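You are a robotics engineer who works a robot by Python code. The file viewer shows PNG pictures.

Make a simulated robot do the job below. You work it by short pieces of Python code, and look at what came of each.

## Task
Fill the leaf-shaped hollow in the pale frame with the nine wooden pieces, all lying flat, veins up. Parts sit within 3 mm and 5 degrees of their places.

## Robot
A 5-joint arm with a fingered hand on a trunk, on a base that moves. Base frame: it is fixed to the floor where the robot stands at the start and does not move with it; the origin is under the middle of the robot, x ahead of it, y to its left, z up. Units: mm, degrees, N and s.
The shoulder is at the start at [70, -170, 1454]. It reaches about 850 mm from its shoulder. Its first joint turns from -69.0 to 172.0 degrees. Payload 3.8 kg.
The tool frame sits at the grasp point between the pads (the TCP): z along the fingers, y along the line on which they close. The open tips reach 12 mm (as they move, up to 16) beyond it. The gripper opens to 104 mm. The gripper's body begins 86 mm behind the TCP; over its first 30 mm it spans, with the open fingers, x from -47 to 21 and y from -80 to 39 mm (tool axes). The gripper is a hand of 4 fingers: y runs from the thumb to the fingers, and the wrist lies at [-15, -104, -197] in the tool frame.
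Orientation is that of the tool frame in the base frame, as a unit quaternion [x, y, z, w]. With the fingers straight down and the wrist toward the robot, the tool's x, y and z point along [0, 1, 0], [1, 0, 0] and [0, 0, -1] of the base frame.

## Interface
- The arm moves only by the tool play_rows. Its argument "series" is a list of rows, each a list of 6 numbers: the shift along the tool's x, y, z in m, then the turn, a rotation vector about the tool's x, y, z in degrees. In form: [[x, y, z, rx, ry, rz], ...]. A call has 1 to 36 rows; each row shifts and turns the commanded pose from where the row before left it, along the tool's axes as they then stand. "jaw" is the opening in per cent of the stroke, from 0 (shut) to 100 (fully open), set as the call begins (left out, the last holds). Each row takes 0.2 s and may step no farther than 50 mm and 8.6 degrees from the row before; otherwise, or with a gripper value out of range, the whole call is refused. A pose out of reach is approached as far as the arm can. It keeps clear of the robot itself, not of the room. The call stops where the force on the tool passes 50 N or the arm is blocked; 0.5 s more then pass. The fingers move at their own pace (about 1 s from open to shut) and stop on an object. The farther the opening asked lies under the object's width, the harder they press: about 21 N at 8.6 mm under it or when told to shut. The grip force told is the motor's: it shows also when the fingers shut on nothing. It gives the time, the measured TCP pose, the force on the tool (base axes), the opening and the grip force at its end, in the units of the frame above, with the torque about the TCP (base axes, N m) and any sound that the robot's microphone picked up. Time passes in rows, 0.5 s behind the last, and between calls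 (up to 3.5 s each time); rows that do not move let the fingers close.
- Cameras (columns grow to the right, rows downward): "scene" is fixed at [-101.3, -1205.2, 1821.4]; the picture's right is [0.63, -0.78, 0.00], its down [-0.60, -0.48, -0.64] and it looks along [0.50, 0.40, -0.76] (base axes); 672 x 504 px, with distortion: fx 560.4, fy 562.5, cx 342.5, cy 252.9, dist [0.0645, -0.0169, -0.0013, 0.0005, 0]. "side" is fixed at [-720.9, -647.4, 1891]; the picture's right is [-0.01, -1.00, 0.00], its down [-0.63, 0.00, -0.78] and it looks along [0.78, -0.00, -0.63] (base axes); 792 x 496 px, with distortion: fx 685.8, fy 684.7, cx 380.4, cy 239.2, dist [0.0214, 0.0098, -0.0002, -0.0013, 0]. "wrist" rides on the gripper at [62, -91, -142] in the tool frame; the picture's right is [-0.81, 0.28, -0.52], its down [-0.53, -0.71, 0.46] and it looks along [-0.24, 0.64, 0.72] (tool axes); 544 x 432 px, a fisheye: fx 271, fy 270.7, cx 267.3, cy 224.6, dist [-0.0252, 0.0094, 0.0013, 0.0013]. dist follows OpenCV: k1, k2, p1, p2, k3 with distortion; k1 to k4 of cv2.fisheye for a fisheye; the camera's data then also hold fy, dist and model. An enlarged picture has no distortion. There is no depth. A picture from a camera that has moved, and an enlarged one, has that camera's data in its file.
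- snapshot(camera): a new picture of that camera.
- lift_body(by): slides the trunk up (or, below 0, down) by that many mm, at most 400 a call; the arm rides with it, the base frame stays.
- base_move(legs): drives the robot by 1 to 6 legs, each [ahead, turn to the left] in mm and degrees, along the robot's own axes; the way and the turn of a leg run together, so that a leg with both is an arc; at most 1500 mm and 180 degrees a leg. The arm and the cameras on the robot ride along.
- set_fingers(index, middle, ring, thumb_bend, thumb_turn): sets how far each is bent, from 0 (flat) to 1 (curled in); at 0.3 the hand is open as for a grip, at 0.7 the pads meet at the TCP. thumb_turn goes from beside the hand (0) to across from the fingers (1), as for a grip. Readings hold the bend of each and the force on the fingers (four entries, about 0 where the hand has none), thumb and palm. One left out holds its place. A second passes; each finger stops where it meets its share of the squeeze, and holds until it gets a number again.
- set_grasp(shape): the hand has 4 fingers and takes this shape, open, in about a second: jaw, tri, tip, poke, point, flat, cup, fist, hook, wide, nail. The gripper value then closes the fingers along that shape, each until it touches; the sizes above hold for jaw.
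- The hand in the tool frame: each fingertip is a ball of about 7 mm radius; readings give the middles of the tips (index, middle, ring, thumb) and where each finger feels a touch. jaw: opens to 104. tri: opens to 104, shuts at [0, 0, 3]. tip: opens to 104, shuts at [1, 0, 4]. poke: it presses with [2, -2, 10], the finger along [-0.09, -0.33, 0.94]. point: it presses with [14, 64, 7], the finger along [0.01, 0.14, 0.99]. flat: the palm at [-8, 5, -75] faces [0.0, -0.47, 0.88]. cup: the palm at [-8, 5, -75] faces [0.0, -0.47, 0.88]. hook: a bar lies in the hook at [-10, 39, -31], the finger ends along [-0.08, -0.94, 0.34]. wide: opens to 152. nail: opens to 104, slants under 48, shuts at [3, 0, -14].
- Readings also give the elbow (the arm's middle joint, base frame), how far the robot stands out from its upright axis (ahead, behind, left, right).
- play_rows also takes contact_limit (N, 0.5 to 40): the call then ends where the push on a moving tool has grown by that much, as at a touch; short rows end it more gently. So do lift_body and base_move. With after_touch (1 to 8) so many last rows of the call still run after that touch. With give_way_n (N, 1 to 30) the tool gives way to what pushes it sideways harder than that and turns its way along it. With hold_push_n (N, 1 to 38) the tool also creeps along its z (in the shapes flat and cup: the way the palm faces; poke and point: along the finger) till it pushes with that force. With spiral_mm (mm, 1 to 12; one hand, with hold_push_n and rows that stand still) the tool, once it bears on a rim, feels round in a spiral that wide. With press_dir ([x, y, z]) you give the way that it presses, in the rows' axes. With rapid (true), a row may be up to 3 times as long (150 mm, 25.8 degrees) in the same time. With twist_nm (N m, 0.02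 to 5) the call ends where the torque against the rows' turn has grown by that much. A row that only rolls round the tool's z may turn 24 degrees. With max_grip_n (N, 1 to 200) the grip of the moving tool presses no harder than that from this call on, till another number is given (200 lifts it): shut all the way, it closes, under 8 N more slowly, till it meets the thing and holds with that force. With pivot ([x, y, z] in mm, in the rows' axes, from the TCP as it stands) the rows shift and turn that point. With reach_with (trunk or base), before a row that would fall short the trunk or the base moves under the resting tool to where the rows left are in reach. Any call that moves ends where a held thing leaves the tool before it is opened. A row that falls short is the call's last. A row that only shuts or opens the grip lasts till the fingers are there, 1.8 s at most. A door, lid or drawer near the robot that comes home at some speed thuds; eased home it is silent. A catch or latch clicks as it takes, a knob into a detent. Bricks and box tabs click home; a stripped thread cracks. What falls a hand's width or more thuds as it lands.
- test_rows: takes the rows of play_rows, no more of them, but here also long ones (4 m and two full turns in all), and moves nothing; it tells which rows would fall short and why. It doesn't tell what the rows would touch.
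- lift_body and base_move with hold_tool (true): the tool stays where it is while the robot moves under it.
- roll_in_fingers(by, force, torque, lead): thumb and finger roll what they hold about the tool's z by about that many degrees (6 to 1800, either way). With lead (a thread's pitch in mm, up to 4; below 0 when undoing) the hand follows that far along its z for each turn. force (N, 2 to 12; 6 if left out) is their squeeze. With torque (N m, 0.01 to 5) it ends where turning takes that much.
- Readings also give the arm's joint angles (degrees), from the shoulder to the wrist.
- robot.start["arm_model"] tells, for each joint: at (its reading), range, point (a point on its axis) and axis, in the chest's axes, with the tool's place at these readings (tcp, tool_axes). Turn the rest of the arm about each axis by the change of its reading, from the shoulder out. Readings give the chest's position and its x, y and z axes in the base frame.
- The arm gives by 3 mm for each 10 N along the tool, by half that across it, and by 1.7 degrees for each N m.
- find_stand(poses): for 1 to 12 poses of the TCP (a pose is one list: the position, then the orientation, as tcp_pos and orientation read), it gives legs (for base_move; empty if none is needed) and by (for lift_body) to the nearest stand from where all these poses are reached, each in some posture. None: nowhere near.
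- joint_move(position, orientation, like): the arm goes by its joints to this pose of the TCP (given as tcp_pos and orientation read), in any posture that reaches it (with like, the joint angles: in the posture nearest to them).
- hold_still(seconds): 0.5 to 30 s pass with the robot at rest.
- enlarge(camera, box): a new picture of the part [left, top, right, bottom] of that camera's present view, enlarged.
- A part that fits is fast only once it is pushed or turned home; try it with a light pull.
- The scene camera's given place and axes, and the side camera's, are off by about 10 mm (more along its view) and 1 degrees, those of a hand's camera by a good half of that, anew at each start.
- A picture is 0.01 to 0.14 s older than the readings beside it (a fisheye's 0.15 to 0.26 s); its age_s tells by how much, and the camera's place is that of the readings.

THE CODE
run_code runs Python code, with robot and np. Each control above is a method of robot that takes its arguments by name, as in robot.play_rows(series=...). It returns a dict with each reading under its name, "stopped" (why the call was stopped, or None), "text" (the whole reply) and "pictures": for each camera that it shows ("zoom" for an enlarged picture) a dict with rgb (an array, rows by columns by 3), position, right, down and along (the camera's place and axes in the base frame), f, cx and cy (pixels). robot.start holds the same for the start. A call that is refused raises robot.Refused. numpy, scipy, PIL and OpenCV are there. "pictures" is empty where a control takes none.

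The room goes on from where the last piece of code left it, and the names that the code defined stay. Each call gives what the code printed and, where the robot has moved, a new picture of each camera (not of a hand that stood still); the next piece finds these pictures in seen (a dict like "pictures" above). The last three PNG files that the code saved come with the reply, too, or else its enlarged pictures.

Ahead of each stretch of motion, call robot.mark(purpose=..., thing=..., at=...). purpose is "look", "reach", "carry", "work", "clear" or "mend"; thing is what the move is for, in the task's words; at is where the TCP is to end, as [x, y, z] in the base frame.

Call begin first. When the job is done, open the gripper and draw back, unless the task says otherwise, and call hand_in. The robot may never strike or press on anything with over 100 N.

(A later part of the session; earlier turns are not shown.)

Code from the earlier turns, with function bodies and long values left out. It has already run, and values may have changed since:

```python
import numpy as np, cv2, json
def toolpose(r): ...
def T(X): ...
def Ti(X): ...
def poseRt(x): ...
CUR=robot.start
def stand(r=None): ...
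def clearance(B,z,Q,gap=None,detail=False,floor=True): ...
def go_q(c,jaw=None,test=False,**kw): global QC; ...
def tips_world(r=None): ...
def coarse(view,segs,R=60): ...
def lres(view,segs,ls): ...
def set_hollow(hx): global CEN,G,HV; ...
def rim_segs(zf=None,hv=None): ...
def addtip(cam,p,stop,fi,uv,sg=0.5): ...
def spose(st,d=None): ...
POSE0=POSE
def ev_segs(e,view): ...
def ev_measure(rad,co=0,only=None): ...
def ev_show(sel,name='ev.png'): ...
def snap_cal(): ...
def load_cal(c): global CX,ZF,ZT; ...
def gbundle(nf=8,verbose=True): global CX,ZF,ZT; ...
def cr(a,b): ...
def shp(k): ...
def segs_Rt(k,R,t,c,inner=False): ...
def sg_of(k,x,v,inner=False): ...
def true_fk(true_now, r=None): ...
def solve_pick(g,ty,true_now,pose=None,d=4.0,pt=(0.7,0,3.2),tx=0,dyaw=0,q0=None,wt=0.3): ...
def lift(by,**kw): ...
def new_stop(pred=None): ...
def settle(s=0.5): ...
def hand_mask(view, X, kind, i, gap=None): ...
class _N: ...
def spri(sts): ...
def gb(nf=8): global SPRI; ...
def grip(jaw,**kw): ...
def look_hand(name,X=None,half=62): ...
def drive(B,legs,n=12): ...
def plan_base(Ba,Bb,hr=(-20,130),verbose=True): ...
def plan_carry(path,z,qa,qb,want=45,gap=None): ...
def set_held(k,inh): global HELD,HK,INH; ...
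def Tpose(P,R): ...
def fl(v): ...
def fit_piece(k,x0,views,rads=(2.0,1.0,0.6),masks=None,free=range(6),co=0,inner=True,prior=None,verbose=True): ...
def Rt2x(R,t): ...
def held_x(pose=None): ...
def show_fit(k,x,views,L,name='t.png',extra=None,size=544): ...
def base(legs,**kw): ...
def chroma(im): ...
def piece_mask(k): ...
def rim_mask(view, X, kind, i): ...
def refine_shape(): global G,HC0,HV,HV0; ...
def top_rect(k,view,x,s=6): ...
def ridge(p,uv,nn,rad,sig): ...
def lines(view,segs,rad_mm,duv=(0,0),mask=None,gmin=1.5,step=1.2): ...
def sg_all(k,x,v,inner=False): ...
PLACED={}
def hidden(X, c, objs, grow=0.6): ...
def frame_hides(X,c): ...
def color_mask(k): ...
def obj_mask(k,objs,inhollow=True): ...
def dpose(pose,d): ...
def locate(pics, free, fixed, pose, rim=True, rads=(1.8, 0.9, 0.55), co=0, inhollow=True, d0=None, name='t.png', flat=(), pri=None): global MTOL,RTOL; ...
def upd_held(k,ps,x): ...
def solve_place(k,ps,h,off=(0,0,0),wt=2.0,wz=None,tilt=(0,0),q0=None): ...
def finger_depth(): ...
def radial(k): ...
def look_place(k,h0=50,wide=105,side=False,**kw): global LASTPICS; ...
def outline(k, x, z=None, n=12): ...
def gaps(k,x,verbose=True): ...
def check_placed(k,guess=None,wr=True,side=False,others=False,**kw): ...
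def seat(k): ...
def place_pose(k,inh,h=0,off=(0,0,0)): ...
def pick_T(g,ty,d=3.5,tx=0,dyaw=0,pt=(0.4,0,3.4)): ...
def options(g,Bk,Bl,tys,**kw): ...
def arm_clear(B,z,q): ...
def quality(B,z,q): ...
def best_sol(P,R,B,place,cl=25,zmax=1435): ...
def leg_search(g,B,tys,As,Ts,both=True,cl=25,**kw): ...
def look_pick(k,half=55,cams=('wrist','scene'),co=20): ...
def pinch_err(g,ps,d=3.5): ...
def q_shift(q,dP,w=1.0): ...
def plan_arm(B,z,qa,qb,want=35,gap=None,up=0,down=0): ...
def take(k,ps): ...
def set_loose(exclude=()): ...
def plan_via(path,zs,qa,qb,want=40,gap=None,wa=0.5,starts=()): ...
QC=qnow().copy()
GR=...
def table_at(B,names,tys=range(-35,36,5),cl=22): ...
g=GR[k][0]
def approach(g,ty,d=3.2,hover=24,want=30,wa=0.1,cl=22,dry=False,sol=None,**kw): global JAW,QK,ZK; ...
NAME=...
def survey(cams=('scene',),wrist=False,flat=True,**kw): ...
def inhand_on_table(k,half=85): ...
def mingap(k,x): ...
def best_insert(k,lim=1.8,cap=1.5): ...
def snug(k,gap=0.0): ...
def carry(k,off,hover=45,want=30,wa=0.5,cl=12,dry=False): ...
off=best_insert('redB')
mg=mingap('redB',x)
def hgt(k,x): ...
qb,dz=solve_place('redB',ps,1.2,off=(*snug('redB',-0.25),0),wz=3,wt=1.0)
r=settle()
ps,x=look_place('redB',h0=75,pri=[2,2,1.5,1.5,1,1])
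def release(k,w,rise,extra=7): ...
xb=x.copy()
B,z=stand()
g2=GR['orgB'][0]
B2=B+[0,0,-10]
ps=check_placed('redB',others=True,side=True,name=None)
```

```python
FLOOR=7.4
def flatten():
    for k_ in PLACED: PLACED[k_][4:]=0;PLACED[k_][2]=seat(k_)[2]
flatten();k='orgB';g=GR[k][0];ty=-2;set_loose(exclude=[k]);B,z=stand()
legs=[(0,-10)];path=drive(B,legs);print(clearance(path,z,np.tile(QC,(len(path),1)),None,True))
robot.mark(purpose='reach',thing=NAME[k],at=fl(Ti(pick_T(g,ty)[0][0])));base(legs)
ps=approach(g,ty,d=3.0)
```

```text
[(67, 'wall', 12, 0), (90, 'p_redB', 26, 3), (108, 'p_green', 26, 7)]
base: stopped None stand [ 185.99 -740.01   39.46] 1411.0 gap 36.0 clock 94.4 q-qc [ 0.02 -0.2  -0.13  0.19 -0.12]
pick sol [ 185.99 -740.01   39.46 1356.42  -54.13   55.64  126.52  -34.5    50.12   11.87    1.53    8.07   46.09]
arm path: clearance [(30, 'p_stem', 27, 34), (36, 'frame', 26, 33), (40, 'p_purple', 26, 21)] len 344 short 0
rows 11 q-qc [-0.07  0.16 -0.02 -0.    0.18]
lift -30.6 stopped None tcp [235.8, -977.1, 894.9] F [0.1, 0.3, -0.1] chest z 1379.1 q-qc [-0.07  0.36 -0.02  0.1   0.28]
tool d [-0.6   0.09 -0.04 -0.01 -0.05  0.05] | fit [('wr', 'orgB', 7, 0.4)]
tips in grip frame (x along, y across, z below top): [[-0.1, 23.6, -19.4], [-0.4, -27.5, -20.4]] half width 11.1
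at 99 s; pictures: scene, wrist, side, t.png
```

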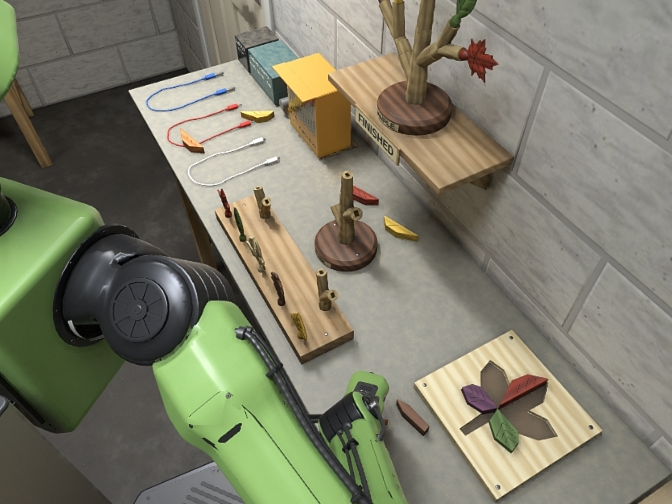

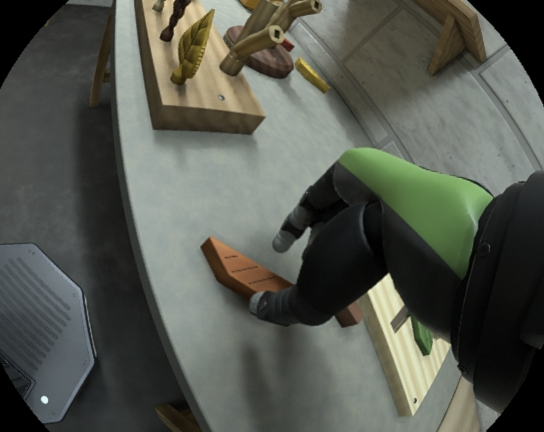

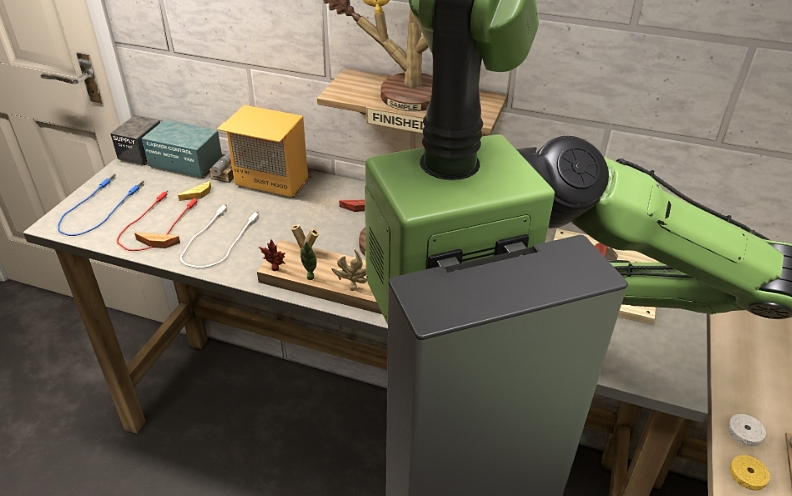

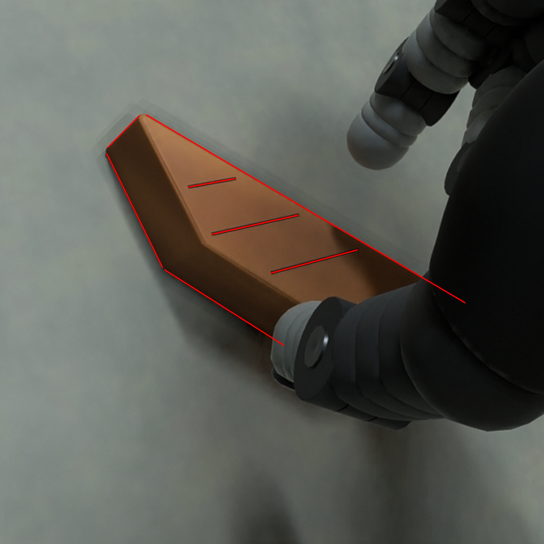

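```python
survey(name=None)
def tipdepth(g,ps):
    Rp,tp=poseRt(POSE0[g['k']]);t=np.array(CUR['fingertips'])[[0,3]];return tp[2]-(ps[0]+t@ps[1].T)[:,2].mean()
def descend_take(g,ps_,d):
    global ps
    k=g['k'];lift(-(d-tipdepth(g,ps_)));settle();ps=look_pick(k,half=75,co=0);pinch_err(g,ps)
    assert d-1.3<tipdepth(g,ps)<d+2
    take(k,ps);inhand_on_table(k)
descend_take(g,ps,2.0)
off=best_insert(k);print('snug',snug(k));carry(k,off);ps,x=look_place(k,h0=75,co=12,pri=[2,2,1.5,1.5,1,1]);print(finger_depth());gaps(k,x)
```

```text
tool d [0. 0. 0. 0. 0. 0.] | fit [('sc', 'purple', 11, 0.5), ('sc', 'green', 11, 0.8), ('sc', 'redB', 9, 0.4)]
   purple vs slot [ 0.03 -0.52 -0.   -0.38 -0.    0.  ] sd [0.05 0.05 0.05 0.13 0.03 0.03]
   green vs slot [-0.41  0.11  0.    0.13  0.   -0.  ] sd [0.06 0.04 0.05 0.13 0.03 0.03]
   redB vs slot [ 0.04  0.45  0.   -0.09 -0.    0.  ] sd [0.09 0.04 0.05 0.06 0.03 0.03]
  gaps purple {'frame': [0.56, 0.77, 0.88, 0.71], 'notch': [0.54, 0.83], 'green': 1.55}
  gaps green {'frame': [0.9, 0.7, 0.23, 0.24], 'notch': [1.04, 0.3], 'purple': 1.55}
  gaps redB {'frame': [0.43, 0.22], 'notch': [3.39, 0.25]}
lift -21.9 stopped None tcp [236.3, -976.6, 873.0] F [0.0, 0.1, 0.1] chest z 1359.1 q-qc [ 0.03  0.16 -0.22  0.2   0.08]
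tool d [-0.38 -0.45 -0.12  0.   -0.07  0.01] | fit [('wr', 'orgB', 7, 0.6)]
tips in grip frame (x along, y across, z below top): [[-0.5, 24.3, 2.5], [-0.7, -26.8, 1.7]] half width 11.1
{'stopped': None, 'contact_force': [-0.6, -0.3, 0.3], 'finger_gap': 17.4, 'grasp_force': 8.4, 'fingertips': [[0.0, 17.5, 4.2], [-9.4, -3.4, -53.5], [-25.1, -7.6, -60.4], [0.1, -14.2, 3.1]], 'finger forces': [7.3, 0.0, 0.0, 0.1, 7.2, 0.0]}
[[-0.1, 12.1, 4.2], None, None, [-0.1, -9.3, 3.2]]
tool d [-0.    0.    0.02  0.02 -0.17 -0.  ] | fit [('wr', 'orgB', 7, 0.8), ('wr', 'orgB', 7, 0.7)]
   orgB pose [ 238.53 -975.74  871.26   79.73   -0.      0.01] sd [0.62 0.6  0.05 0.18 0.03 0.03]
in-hand [0.47 3.03 1.33] change [-0.23  0.23  0.04] [ 0.17  0.05 -0.3 ]
fingers in piece frame [[7.7, -10.8, -2.5], [-10.0, 14.0, -1.8]]
insert at [ 0.47 -0.81 -0.03]  gaps orgB {'frame': [1.45, 1.49], 'notch': [3.21, 1.62], 'purple': 1.46, 'redB': 2.21}
snug [-0.18  0.66]
place sol [ 185.01 -740.82   39.43 1413.17   -2.41   36.78   84.2   -74.53   77.62   40.47    1.26   15.38   28.87]
arm path: clearance [(30, 'p_redB', 30, 47), (31, 'p_purple', 30, 47), (36, 'p_green', 30, 47)] len 254 short 0
lift 99.1 stopped None tcp [235.8, -977.6, 970.4] F [0.3, 0.0, 0.5] chest z 1456.1 q-qc [-0.17  0.66  0.08 -0.1   0.58]
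rows 13 q-qc [ 0.41 -0.08 -0.3  -0.07 -0.52]
tool d [-2.03 -0.03  0.69 -0.06  0.05  0.1 ] | fit [('wr', 'orgB', 7, 0.7), ('wr', 'rim', 9, 1.2), ('wr', 'purple', 10, 1.0), ('wr', 'green', 6, 0.3), ('wr', 'redB', 5, 0.6), ('wr', 'orgB', 7, 0.7), ('wr', 'rim', 11, 1.8), ('wr', 'purple', 11, 1.0), ('wr', 'green', 7, 0.7), ('wr', 'redB', 5, 0.8), ('sc', 'orgB', 7, 1.2)]
   orgB vs slot [ 0.83 -1.   41.65  1.06  1.46  0.63] sd [0.05 0.08 0.12 0.11 0.25 0.18]
in-hand [0.23 3.55 2.01] change [-0.24  0.51  0.68] [ 1.57  0.59 -0.99]
[[  7.46 -10.43  -1.51]
 [ -9.8   14.74  -1.64]]
  gaps orgB {'frame': [0.35, 0.96], 'notch': [2.95, 1.66], 'purple': 1.53, 'redB': 1.62}
at 108 s; pictures: scene, wrist, side, h.png, t.png
```

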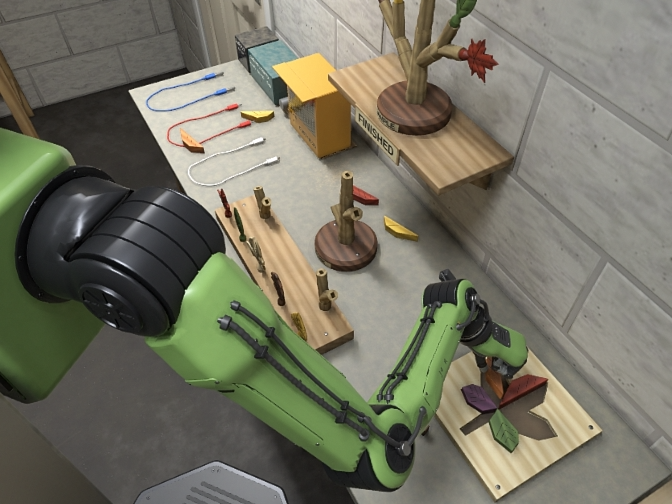

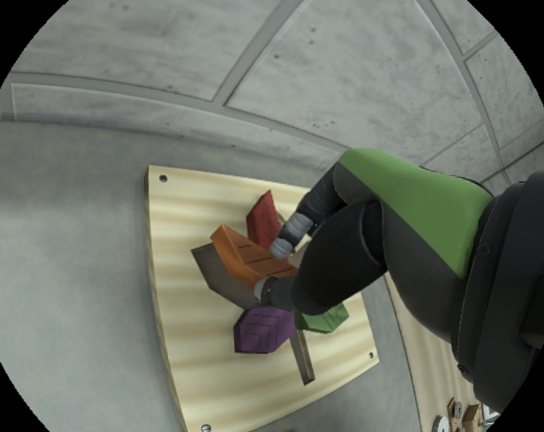

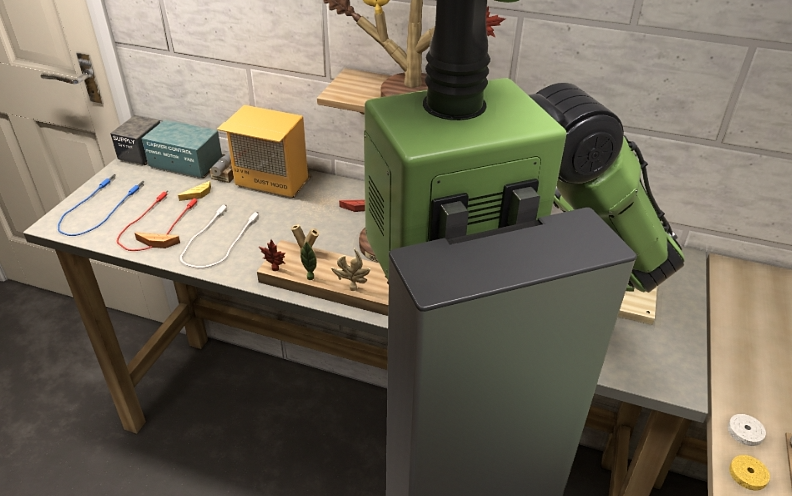

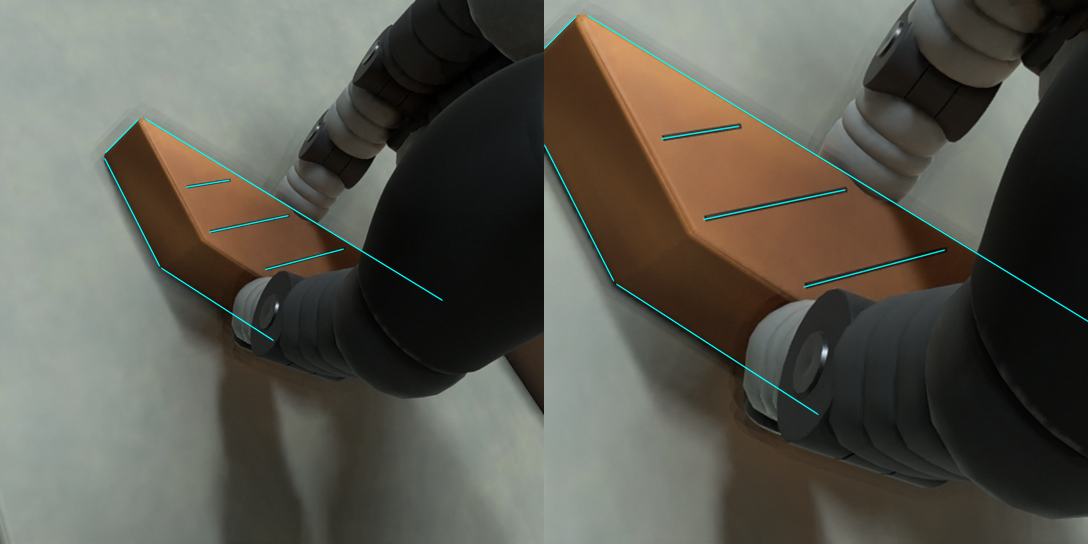

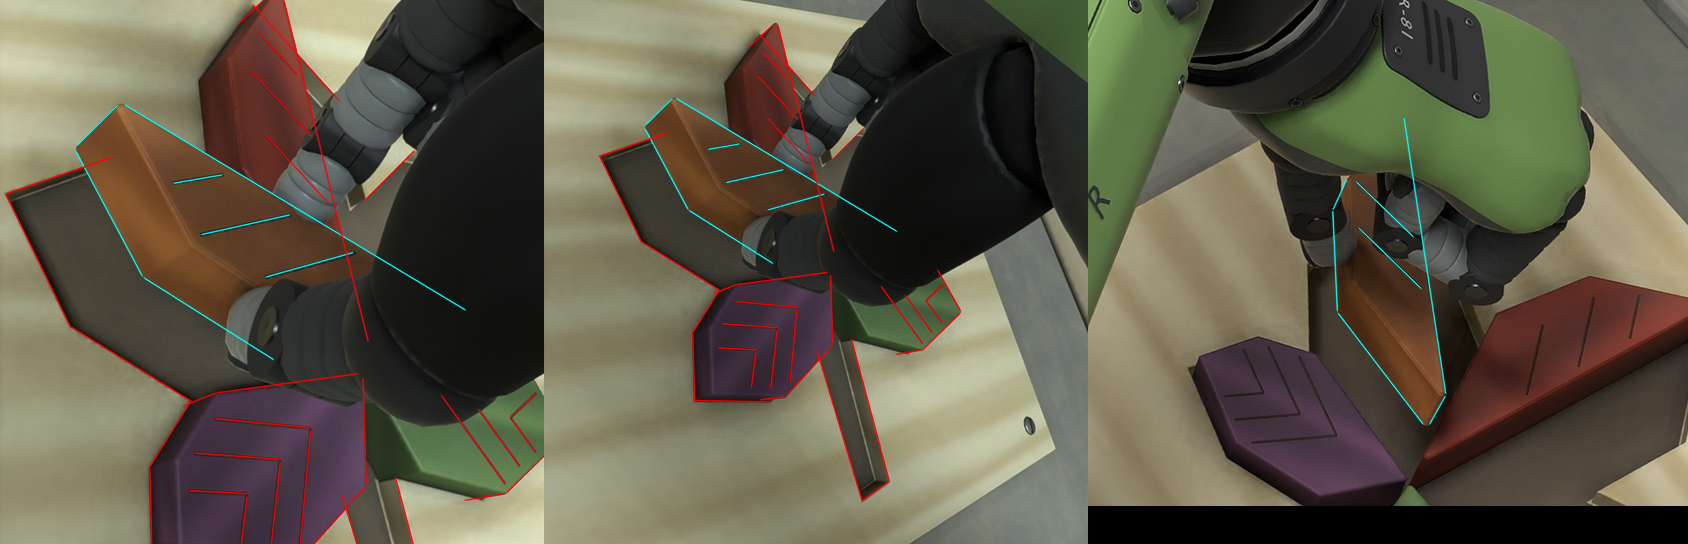

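```python
qb,dz=solve_place(k,ps,2.0,off=off);go_q([QC,qb]);r=lift(dz,contact_limit=2.5);r=settle();print(r.get('mean force'),r['finger forces'])
ps,x=look_place(k,h0=75,pri=[2,2,1.5,1.5,1,1]);gaps(k,x);print(finger_depth())
```

```text
place: dq [-0.71  1.67  5.01 -5.06  1.45] dz -64.9 left [ 0.   -0.    0.    0.    0.1   0.03] h after rows 66.9
rows 2 q-qc [ 0.03  0.04  0.19 -0.12  0.23]
lift -64.9 stopped None tcp [443.7, -1112.1, 888.3] F [0.7, -1.1, -0.4] chest z 1393.6 q-qc [ 0.03 -0.16 -0.41  0.48  0.23]
[0.42, -0.4, -0.24] [8.3, 0.0, 0.1, 0.1, 7.6, 0.0]
tool d [-1.08 -0.3  -0.64 -0.09  0.11 -0.08] | fit [('wr', 'orgB', 5, 0.4), ('wr', 'rim', 7, 1.2), ('wr', 'purple', 7, 2.7), ('wr', 'redB', 3, 0.7), ('wr', 'orgB', 5, 0.6), ('wr', 'rim', 9, 1.5), ('wr', 'purple', 8, 2.7), ('wr', 'green', 8, 1.2), ('wr', 'redB', 5, 1.1), ('sc', 'orgB', 5, 1.2)]
   orgB vs slot [-1.21 -0.15  2.79  0.11 -0.98 -0.47] sd [0.05 0.1  0.15 0.13 0.49 0.29]
in-hand [0.04 2.99 1.1 ] change [-0.19 -0.55 -0.91] [-1.41 -0.47 -0.45]
  gaps orgB {'frame': [0.63, 0.5], 'notch': [4.41, 0.56], 'purple': -0.05, 'redB': 3.24}
[[  6.63 -10.98  -1.69]
 [-10.8   15.97  -2.23]]
at 114 s; pictures: scene, wrist, side, t.png
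```

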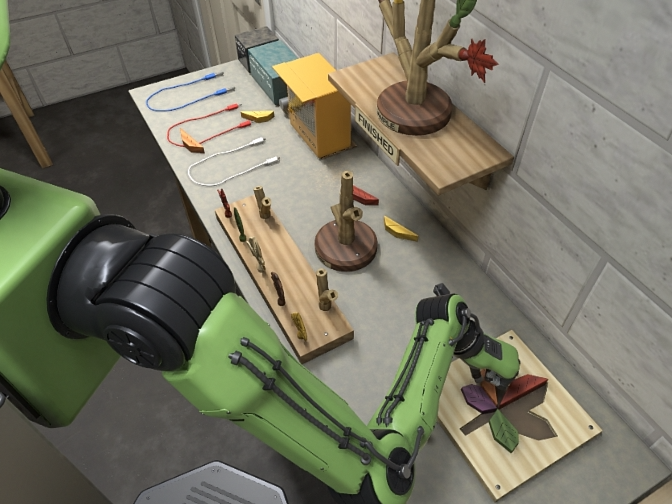

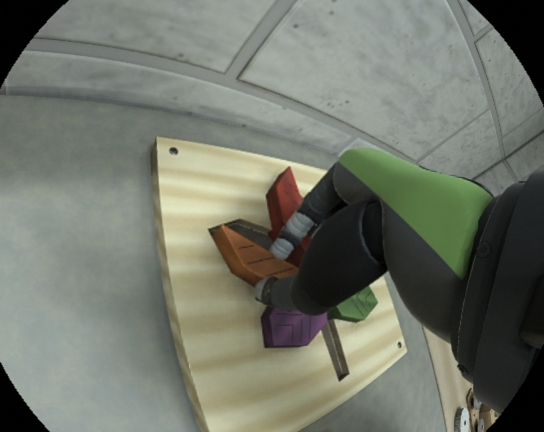

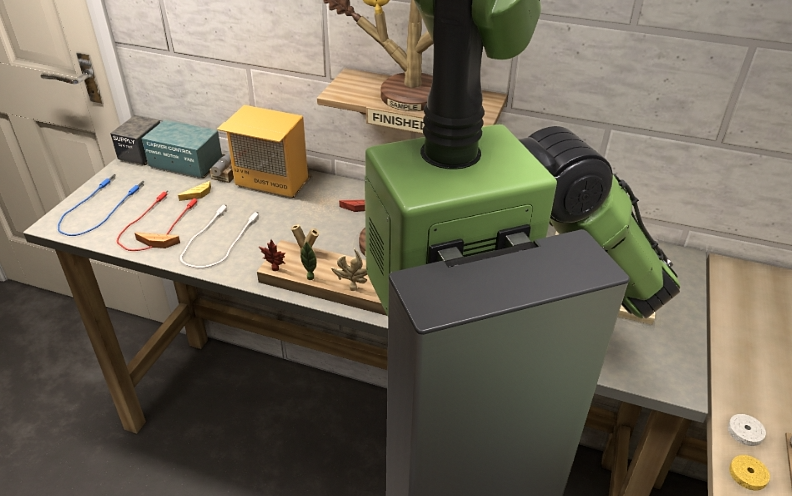

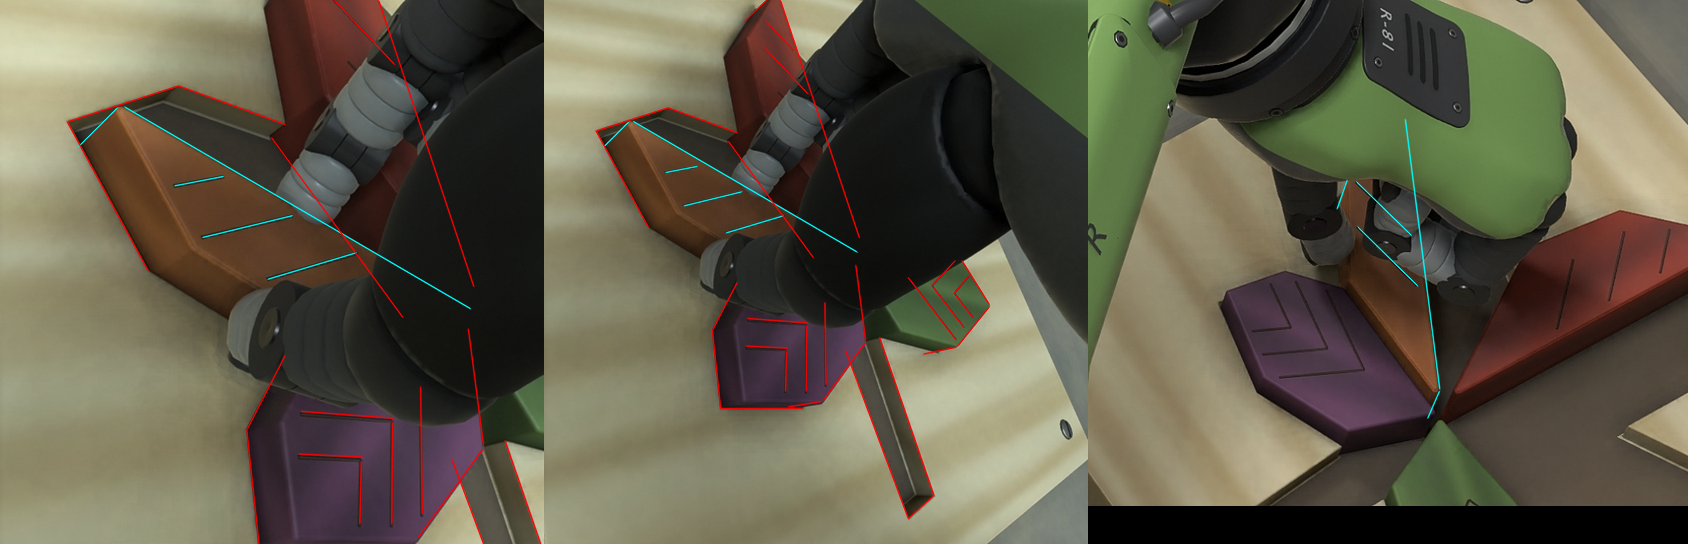

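```python
def refit(k,free=(),**kw):
    pose=toolpose(CUR);fr={k:held_x(ps),**{a:PLACED[a] for a in free}};fx={a:b for a,b in PLACED.items() if a not in free}
    p2,ob=locate(LASTPICS,fr,fx,pose,flat=tuple(free),**kw);upd_held(k,p2,ob[k]);PLACED.update({a:ob[a] for a in free});gaps(k,ob[k]);return p2,ob[k]
ps,x=refit(k,free=['purple'],pri=[2,2,1.5,1.5,1,1],name=None)
qb,dz=solve_place(k,ps,1.8,off=(*snug(k,0.1),0),wz=3,wt=1.0,tilt=x[4:]);go_q([QC,qb]);r=settle();print(r.get('mean force'))
ps,x=look_place(k,h0=75,pri=[2,2,1.5,1.5,1,1]);gaps(k,x)
```

```text
tool d [-1.26  0.04 -0.45 -0.15 -0.05  0.04] | fit [('wr', 'orgB', 5, 0.6), ('wr', 'purple', 7, 0.8), ('wr', 'rim', 7, 0.9), ('wr', 'redB', 3, 0.8), ('wr', 'orgB', 5, 0.6), ('wr', 'purple', 8, 0.9), ('wr', 'rim', 8, 0.9), ('wr', 'green', 8, 0.8), ('wr', 'redB', 5, 0.8), ('sc', 'orgB', 5, 0.7), ('sc', 'purple', 11, 0.7)]
   orgB vs slot [-1.35 -0.04  2.73  0.22 -1.45 -0.86] sd [0.05 0.1  0.14 0.13 0.47 0.28]
   purple vs slot [-0.43  0.03 -0.06 -0.38 -0.02  0.01] sd [0.04 0.04 0.04 0.09 0.03 0.03]
in-hand [-0.04  3.19  1.38] change [-0.09  0.2   0.28] [-0.47 -0.03  0.03]
  gaps orgB {'frame': [0.65, 0.51], 'notch': [4.44, 0.64], 'purple': 0.63, 'redB': 3.11}
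place: dq [ 0.38 -0.21 -0.45  0.04 -0.06] dz -0.0 left [-0.   -0.    0.    0.    0.19  0.04] h after rows 1.8
rows 2 q-qc [-0.05 -0.15 -0.37  0.64 -0.01]
[-0.07, -0.09, -0.05]
tool d [-2.3  -0.35 -0.4  -0.15  0.13  0.02] | fit [('wr', 'orgB', 5, 0.6), ('wr', 'rim', 8, 0.7), ('wr', 'purple', 7, 0.8), ('wr', 'redB', 2, 0.7), ('wr', 'orgB', 5, 0.6), ('wr', 'rim', 9, 0.9), ('wr', 'purple', 8, 0.8), ('wr', 'green', 8, 0.7), ('wr', 'redB', 5, 0.7), ('sc', 'orgB', 5, 0.8)]
   orgB vs slot [-0.21  0.45  2.16 -0.41 -1.1  -0.39] sd [0.05 0.1  0.14 0.14 0.49 0.29]
in-hand [-0.2   3.02  1.29] change [-0.16 -0.17 -0.09] [ 0.4  -0.19  0.55]
  gaps orgB {'frame': [0.69, 0.49], 'notch': [3.28, 0.55], 'purple': 1.22}
at 115 s; pictures: scene, wrist, side, t.png
```

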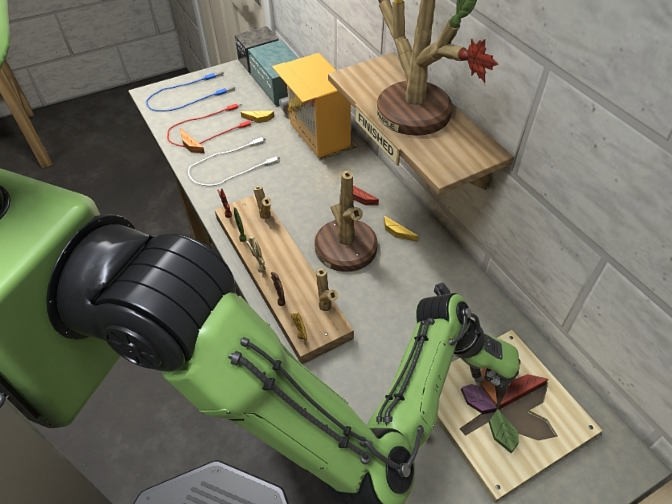

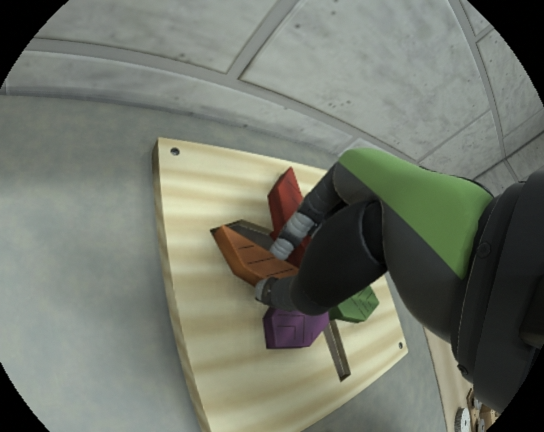

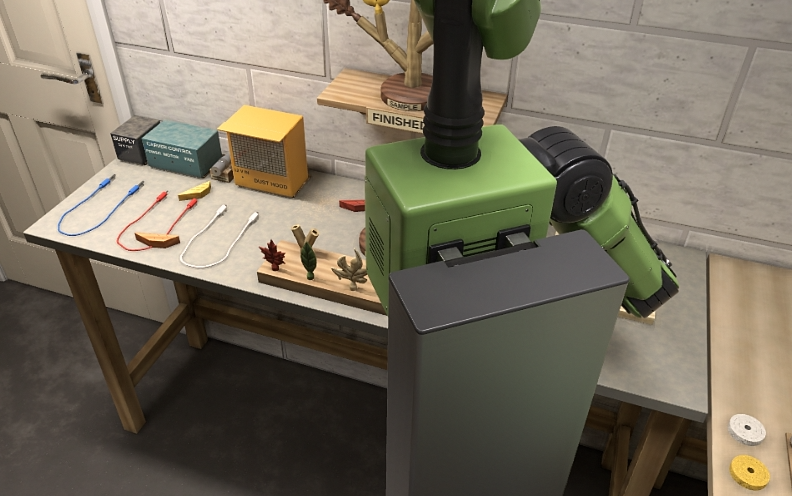

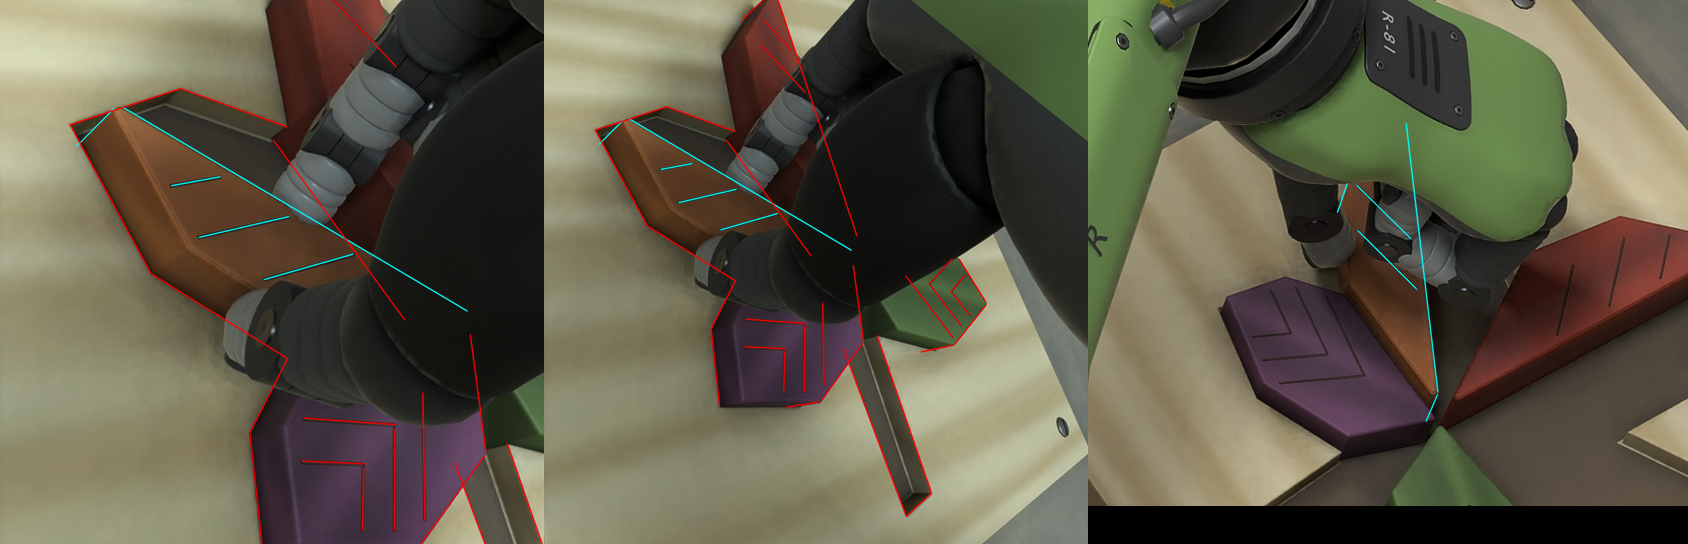

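```python
xb=x.copy();B,z=stand()
PLACED[k]=xb.copy();flatten();set_loose(exclude=['stem']);options(GR['stem'][0],B,B,[5,10,15,20,25]);del PLACED[k]
release(k,g['w'],1460-z);ps=check_placed(k,others=True);print('from release',PLACED[k]-xb)
```

```text
5 hand [(59, 'p_purple', 13), (95, 'p_green', 12)]
    pick  [1375.18  -46.95   58.4   114.64  -38.68   82.     19.05    2.36   17.72   58.7 ]
    place [1458.6    -2.16   32.91   76.72  -92.79  124.55   22.21    1.29   14.89   38.29]
10 hand [(57, 'p_purple', 13), (92, 'p_green', 12)]
    pick  [1385.44  -47.36   57.77  110.47  -30.33   84.47   18.64    1.66   11.65   57.36]
    place [1436.3    -6.44   34.84   84.91  -94.23  129.47   20.77    1.3    14.42   39.19]
15 hand [(56, 'p_purple', 13), (89, 'p_green', 12)]
    pick  [1391.98  -47.64   57.36  106.55  -22.27   87.11   18.36    1.3     8.64   55.98]
    place [1409.96  -10.46   37.27   92.82  -95.93  134.56   19.07    1.3    13.7    39.91]
20 hand [(55, 'p_purple', 13), (85, 'p_green', 12)]
    pick  [1395.52  -47.74   57.    102.77  -14.45   89.77   18.26    1.08    6.91   54.58]
    place [1380.95  -14.19   40.19  100.28  -97.77  139.89   17.23    1.28   12.86   40.48]
25 hand [(53, 'p_purple', 13), (82, 'p_green', 12)]
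    pick  [1396.45  -47.66   56.63   99.12   -6.85   92.4    18.34    0.93    5.85   53.17]
    place [1350.37  -17.66   43.59  107.19  -99.67  145.51   15.33    1.26   11.97   40.87]
{'stopped': None, 'contact_force': [-0.4, 0.0, -0.3], 'finger_gap': 28.7, 'grasp_force': 0.1, 'fingertips': [[0.1, 21.4, 4.9], [-9.1, -3.9, -49.4], [-25.0, -7.2, -57.1], [0.0, -23.5, 2.7]], 'finger forces': [0.0, 0.0, 0.0, 0.0, 0.0, 0.0]}
lift 66.4 stopped None tcp [445.2, -1112.2, 951.9] F [0.1, 0.0, 0.2] chest z 1459.2 q-qc [ 0.15 -0.15 -0.47  0.34 -0.11]
tool d [-1.35  0.52  0.32 -0.31  0.31 -0.03] | fit [('wr', 'orgB', 5, 0.8), ('wr', 'purple', 9, 1.0), ('wr', 'redB', 3, 1.0), ('wr', 'rim', 6, 0.2), ('wr', 'orgB', 5, 0.9), ('wr', 'purple', 11, 1.1), ('wr', 'green', 5, 0.5), ('wr', 'redB', 5, 0.4), ('wr', 'rim', 12, 0.8), ('sc', 'orgB', 7, 0.9), ('sc', 'purple', 10, 0.4), ('sc', 'green', 3, 0.8), ('sc', 'redB', 8, 0.6)]
   orgB vs slot [-0.19  0.16 -0.2  -0.11 -0.44 -0.84] sd [0.05 0.09 0.13 0.12 0.62 0.36]
   purple vs slot [-0.31  0.03 -0.22 -0.37 -0.55  0.27] sd [0.04 0.04 0.06 0.08 0.16 0.27]
   green vs slot [-0.35  0.08  0.06  0.31  0.02 -0.21] sd [0.12 0.08 0.13 0.19 0.49 0.57]
   redB vs slot [ 0.06  0.38 -0.12 -0.06  0.03  0.1 ] sd [0.09 0.04 0.07 0.06 0.2  0.12]
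  gaps orgB {'frame': [0.67, 0.69], 'notch': [3.13, 0.76], 'purple': 1.36, 'redB': 3.21}
from release [ 0.02 -0.28 -2.36  0.3   0.66 -0.45]
at 119 s; pictures: scene, wrist, side, t.png
```

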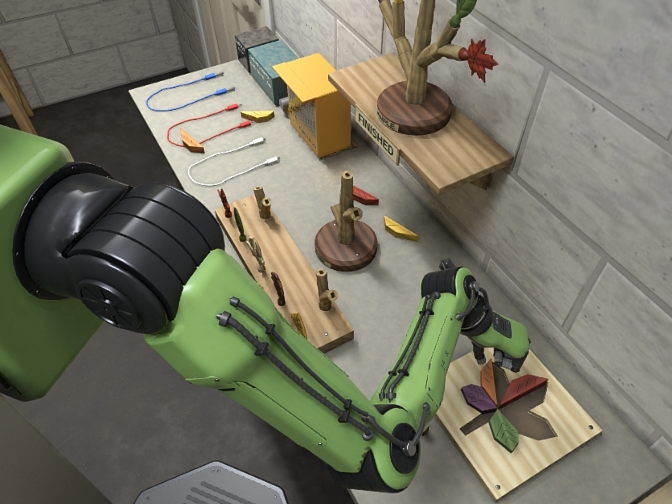

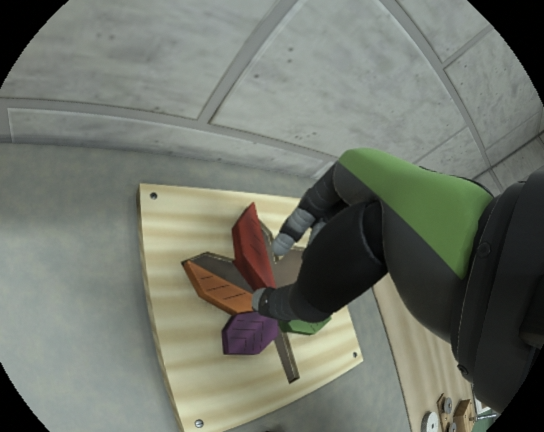

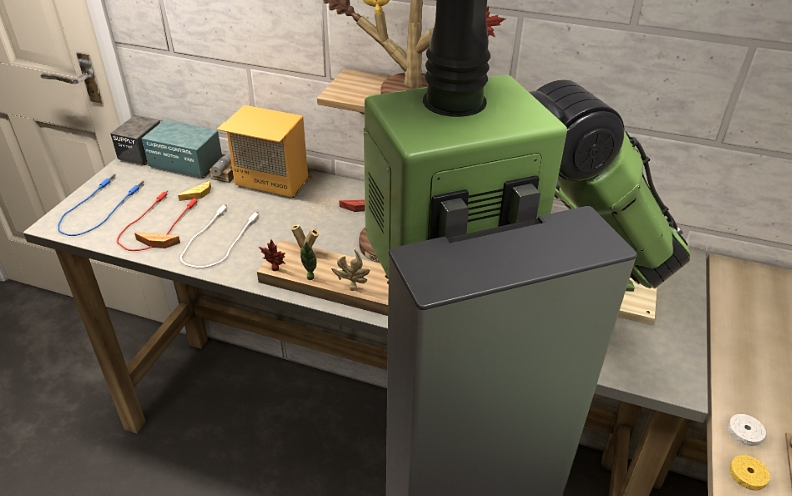

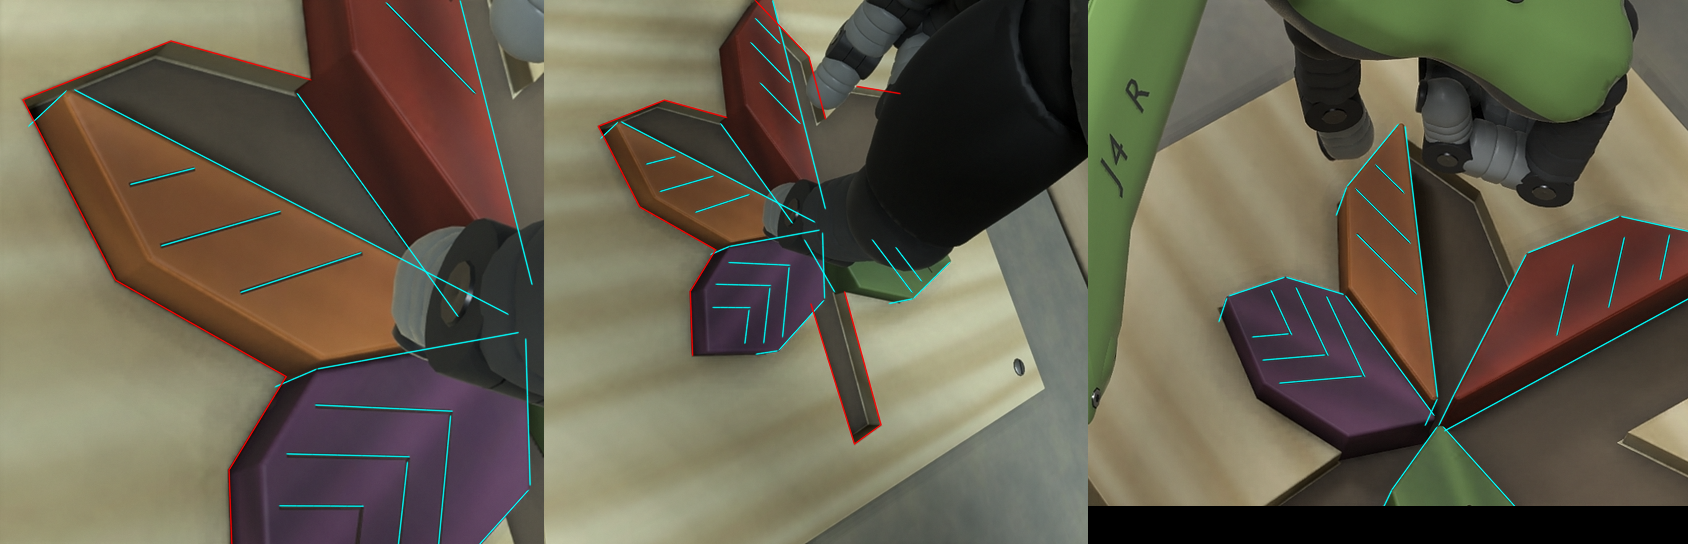

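```python
flatten();k='stem';g=GR[k][0];ty=15;ps=approach(g,ty,d=3.8)
```

```text
pick sol [ 184.56 -739.38   39.43 1391.44  -47.65   57.48  106.52  -22.24   87.23   18.35    1.3     8.59   55.9 ]
arm path: clearance [(42, 'p_purple', 26, 27), (44, 'p_orgB', 26, 11), (51, 'frame', 27, 33)] len 160 short -12
rows 10 q-qc [ 0.15 -0.48 -0.32  0.34 -0.43]
lift -43.8 stopped None tcp [302.2, -1045.6, 894.5] F [0.1, -0.3, 0.6] chest z 1415.9 q-qc [ 0.35 -0.88 -0.52  0.44 -0.83]
tool d [-1.   -0.65 -0.48 -0.02  0.04  0.03] | fit [('wr', 'stem', 5, 0.5)]
tips in grip frame (x along, y across, z below top): [[-1.7, 21.7, -17.6], [-1.4, -24.7, -18.8]] half width 8.3
at 123 s; pictures: scene, wrist, side, t.png
```

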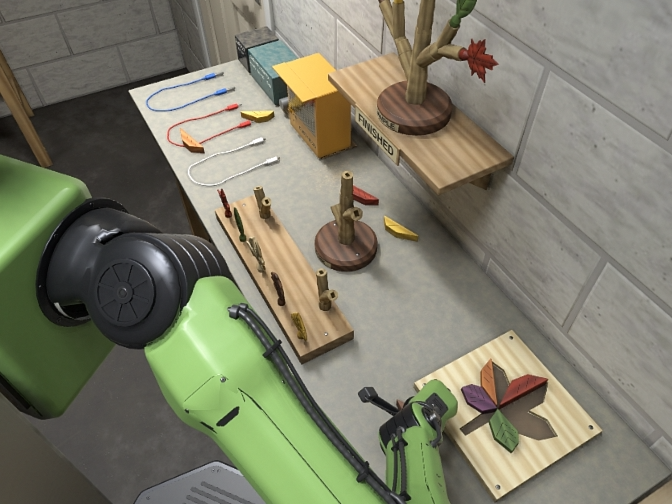

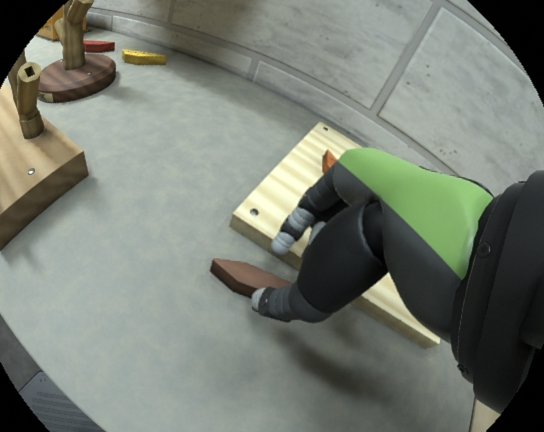

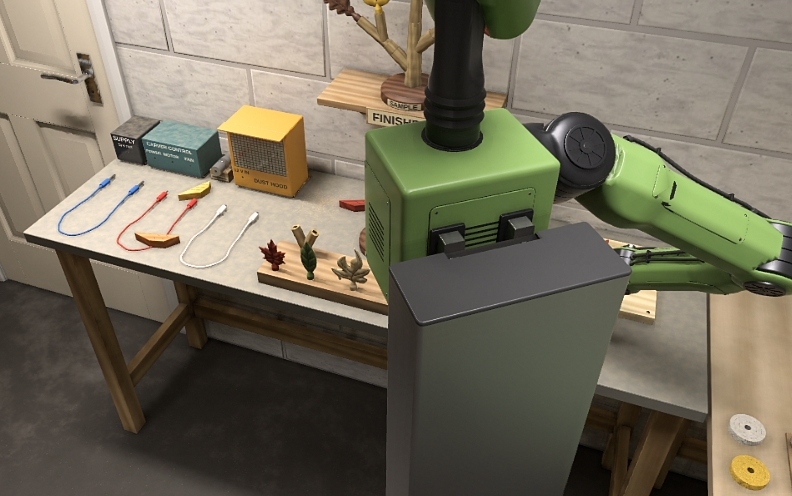

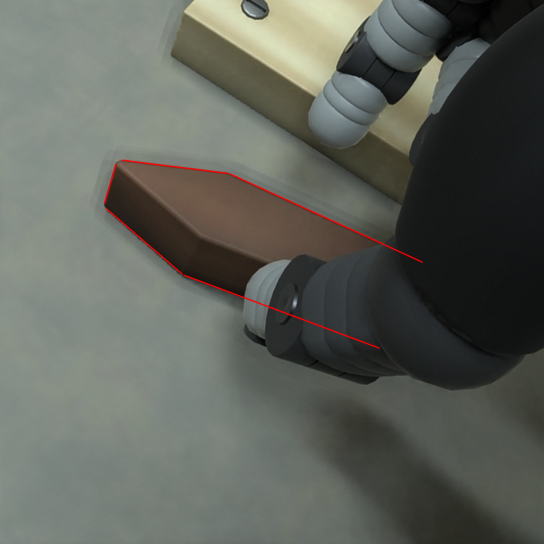

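```python
survey(name=None)
def descend_take(g,ps_,d,**kw):
    global ps
    k=g['k'];r=lift(-(d-tipdepth(g,ps_)),**kw);assert not r['stopped'];settle();ps=look_pick(k,half=75,co=0);pinch_err(g,ps)
    assert d-1.2<tipdepth(g,ps)<d+2
    take(k,ps);inhand_on_table(k)
descend_take(g,ps,4.0,contact_limit=3)
off=best_insert(k);carry(k,off,hover=50);ps,x=look_place(k,h0=65,co=12,pri=[2,2,1.5,1.5,.7,.7]);print(finger_depth());gaps(k,x)
```

```text
tool d [0. 0. 0. 0. 0. 0.] | fit [('sc', 'purple', 11, 0.4), ('sc', 'green', 11, 0.9), ('sc', 'redB', 9, 0.4), ('sc', 'orgB', 7, 0.7)]
   purple vs slot [-0.4   0.05 -0.   -0.05 -0.    0.  ] sd [0.05 0.05 0.05 0.13 0.03 0.03]
   green vs slot [-0.41  0.1   0.    0.12  0.   -0.  ] sd [0.06 0.04 0.05 0.13 0.03 0.03]
   redB vs slot [ 0.04  0.46  0.   -0.1  -0.   -0.  ] sd [0.09 0.04 0.05 0.06 0.03 0.03]
   orgB vs slot [-0.22  0.17  0.   -0.06  0.   -0.  ] sd [0.07 0.07 0.05 0.1  0.03 0.03]
  gaps purple {'frame': [0.24, 0.3, 0.53, 0.87], 'notch': [0.28, 1.08], 'green': 1.99, 'orgB': 1.13}
  gaps green {'frame': [0.89, 0.69, 0.23, 0.24], 'notch': [1.04, 0.3], 'purple': 1.99}
  gaps redB {'frame': [0.43, 0.22], 'notch': [3.38, 0.25], 'orgB': 3.42}
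  gaps orgB {'frame': [0.5, 0.38], 'notch': [3.4, 0.42], 'purple': 1.13, 'redB': 3.42}
lift -22.2 stopped None tcp [302.6, -1047.1, 872.0] F [-0.2, -0.2, 0.5] chest z 1395.3 q-qc [ 0.05 -0.38 -0.32  0.34 -0.33]
tool d [-1.32  0.38 -0.26  0.03  0.06 -0.  ] | fit [('wr', 'stem', 5, 0.6)]
tips in grip frame (x along, y across, z below top): [[-1.5, 21.4, 5.0], [-1.3, -25.0, 3.7]] half width 8.3
{'stopped': None, 'contact_force': [0.1, 1.1, 0.1], 'finger_gap': 12.6, 'grasp_force': 8.1, 'fingertips': [[0.1, 13.0, 4.0], [-8.3, -2.9, -52.4], [-25.4, -7.5, -61.5], [0.4, -14.1, 2.8]], 'finger forces': [8.1, 0.0, 0.1, 0.0, 8.0, 0.0]}
[[0.7, 9.0, 3.8], None, None, [-0.4, -8.4, 2.8]]
tool d [ 0.02 -0.    0.21  0.03  0.03 -0.  ] | fit [('wr', 'stem', 5, 0.7), ('wr', 'stem', 4, 0.7)]
   stem pose [  301.62 -1044.24   872.53   101.32    -0.      -0.  ] sd [0.64 0.6  0.05 0.2  0.03 0.03]
in-hand [ 2.21  0.33 -0.32] change [-0.02 -1.17  0.21] [ 0.19 -0.02 -0.83]
fingers in piece frame [[-5.1, -11.6, -4.7], [4.0, 13.9, -3.5]]
insert at [ 0.13 -0.04 -0.  ]  gaps stem {'frame': [0.67, 0.8, 0.66], 'notch': [0.77, 0.74], 'purple': 0.75, 'green': 0.85}
place sol [ 185.56 -740.28   39.43 1403.2   -10.27   37.17   93.23  -96.95  135.23   18.05    1.32   13.79   35.76]
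arm path: clearance [(34, 'frame', 30, 7), (34, 'p_orgB', 30, 47), (34, 'p_purple', 30, 27)] len 118 short 0
lift 57.9 stopped None tcp [303.6, -1046.9, 928.6] F [0.5, 0.3, 0.3] chest z 1449.2 q-qc [-0.05 -0.08 -0.02  0.14 -0.03]
rows 16 q-qc [-0.13 -0.07  0.27 -0.05  0.27]
tool d [-1.55  0.44 -0.23 -0.07  0.18 -0.14] | fit [('wr', 'stem', 5, 0.6), ('wr', 'rim', 4, 0.9), ('wr', 'purple', 5, 1.4), ('wr', 'green', 10, 0.7), ('wr', 'stem', 5, 0.8), ('wr', 'rim', 12, 1.4), ('wr', 'purple', 11, 1.4), ('wr', 'green', 10, 1.1), ('wr', 'redB', 5, 0.9), ('wr', 'orgB', 3, 0.6), ('sc', 'stem', 2, 0.3)]
   stem vs slot [-2.41  0.71 46.24 -0.41 -0.18  0.17] sd [0.09 0.22 0.28 0.21 0.34 0.32]
in-hand [ 2.34  0.46 -0.08] change [0.13 0.13 0.23] [-0.28 -0.08  0.28]
[[ -5.18 -11.45  -4.56]
 [  3.78  14.12  -3.25]]
  gaps stem {'frame': [-1.21, -1.93, -1.6], 'notch': [1.29, 1.92], 'purple': 1.96, 'green': 1.21}
at 133 s; pictures: scene, wrist, side, h.png, t.png
```

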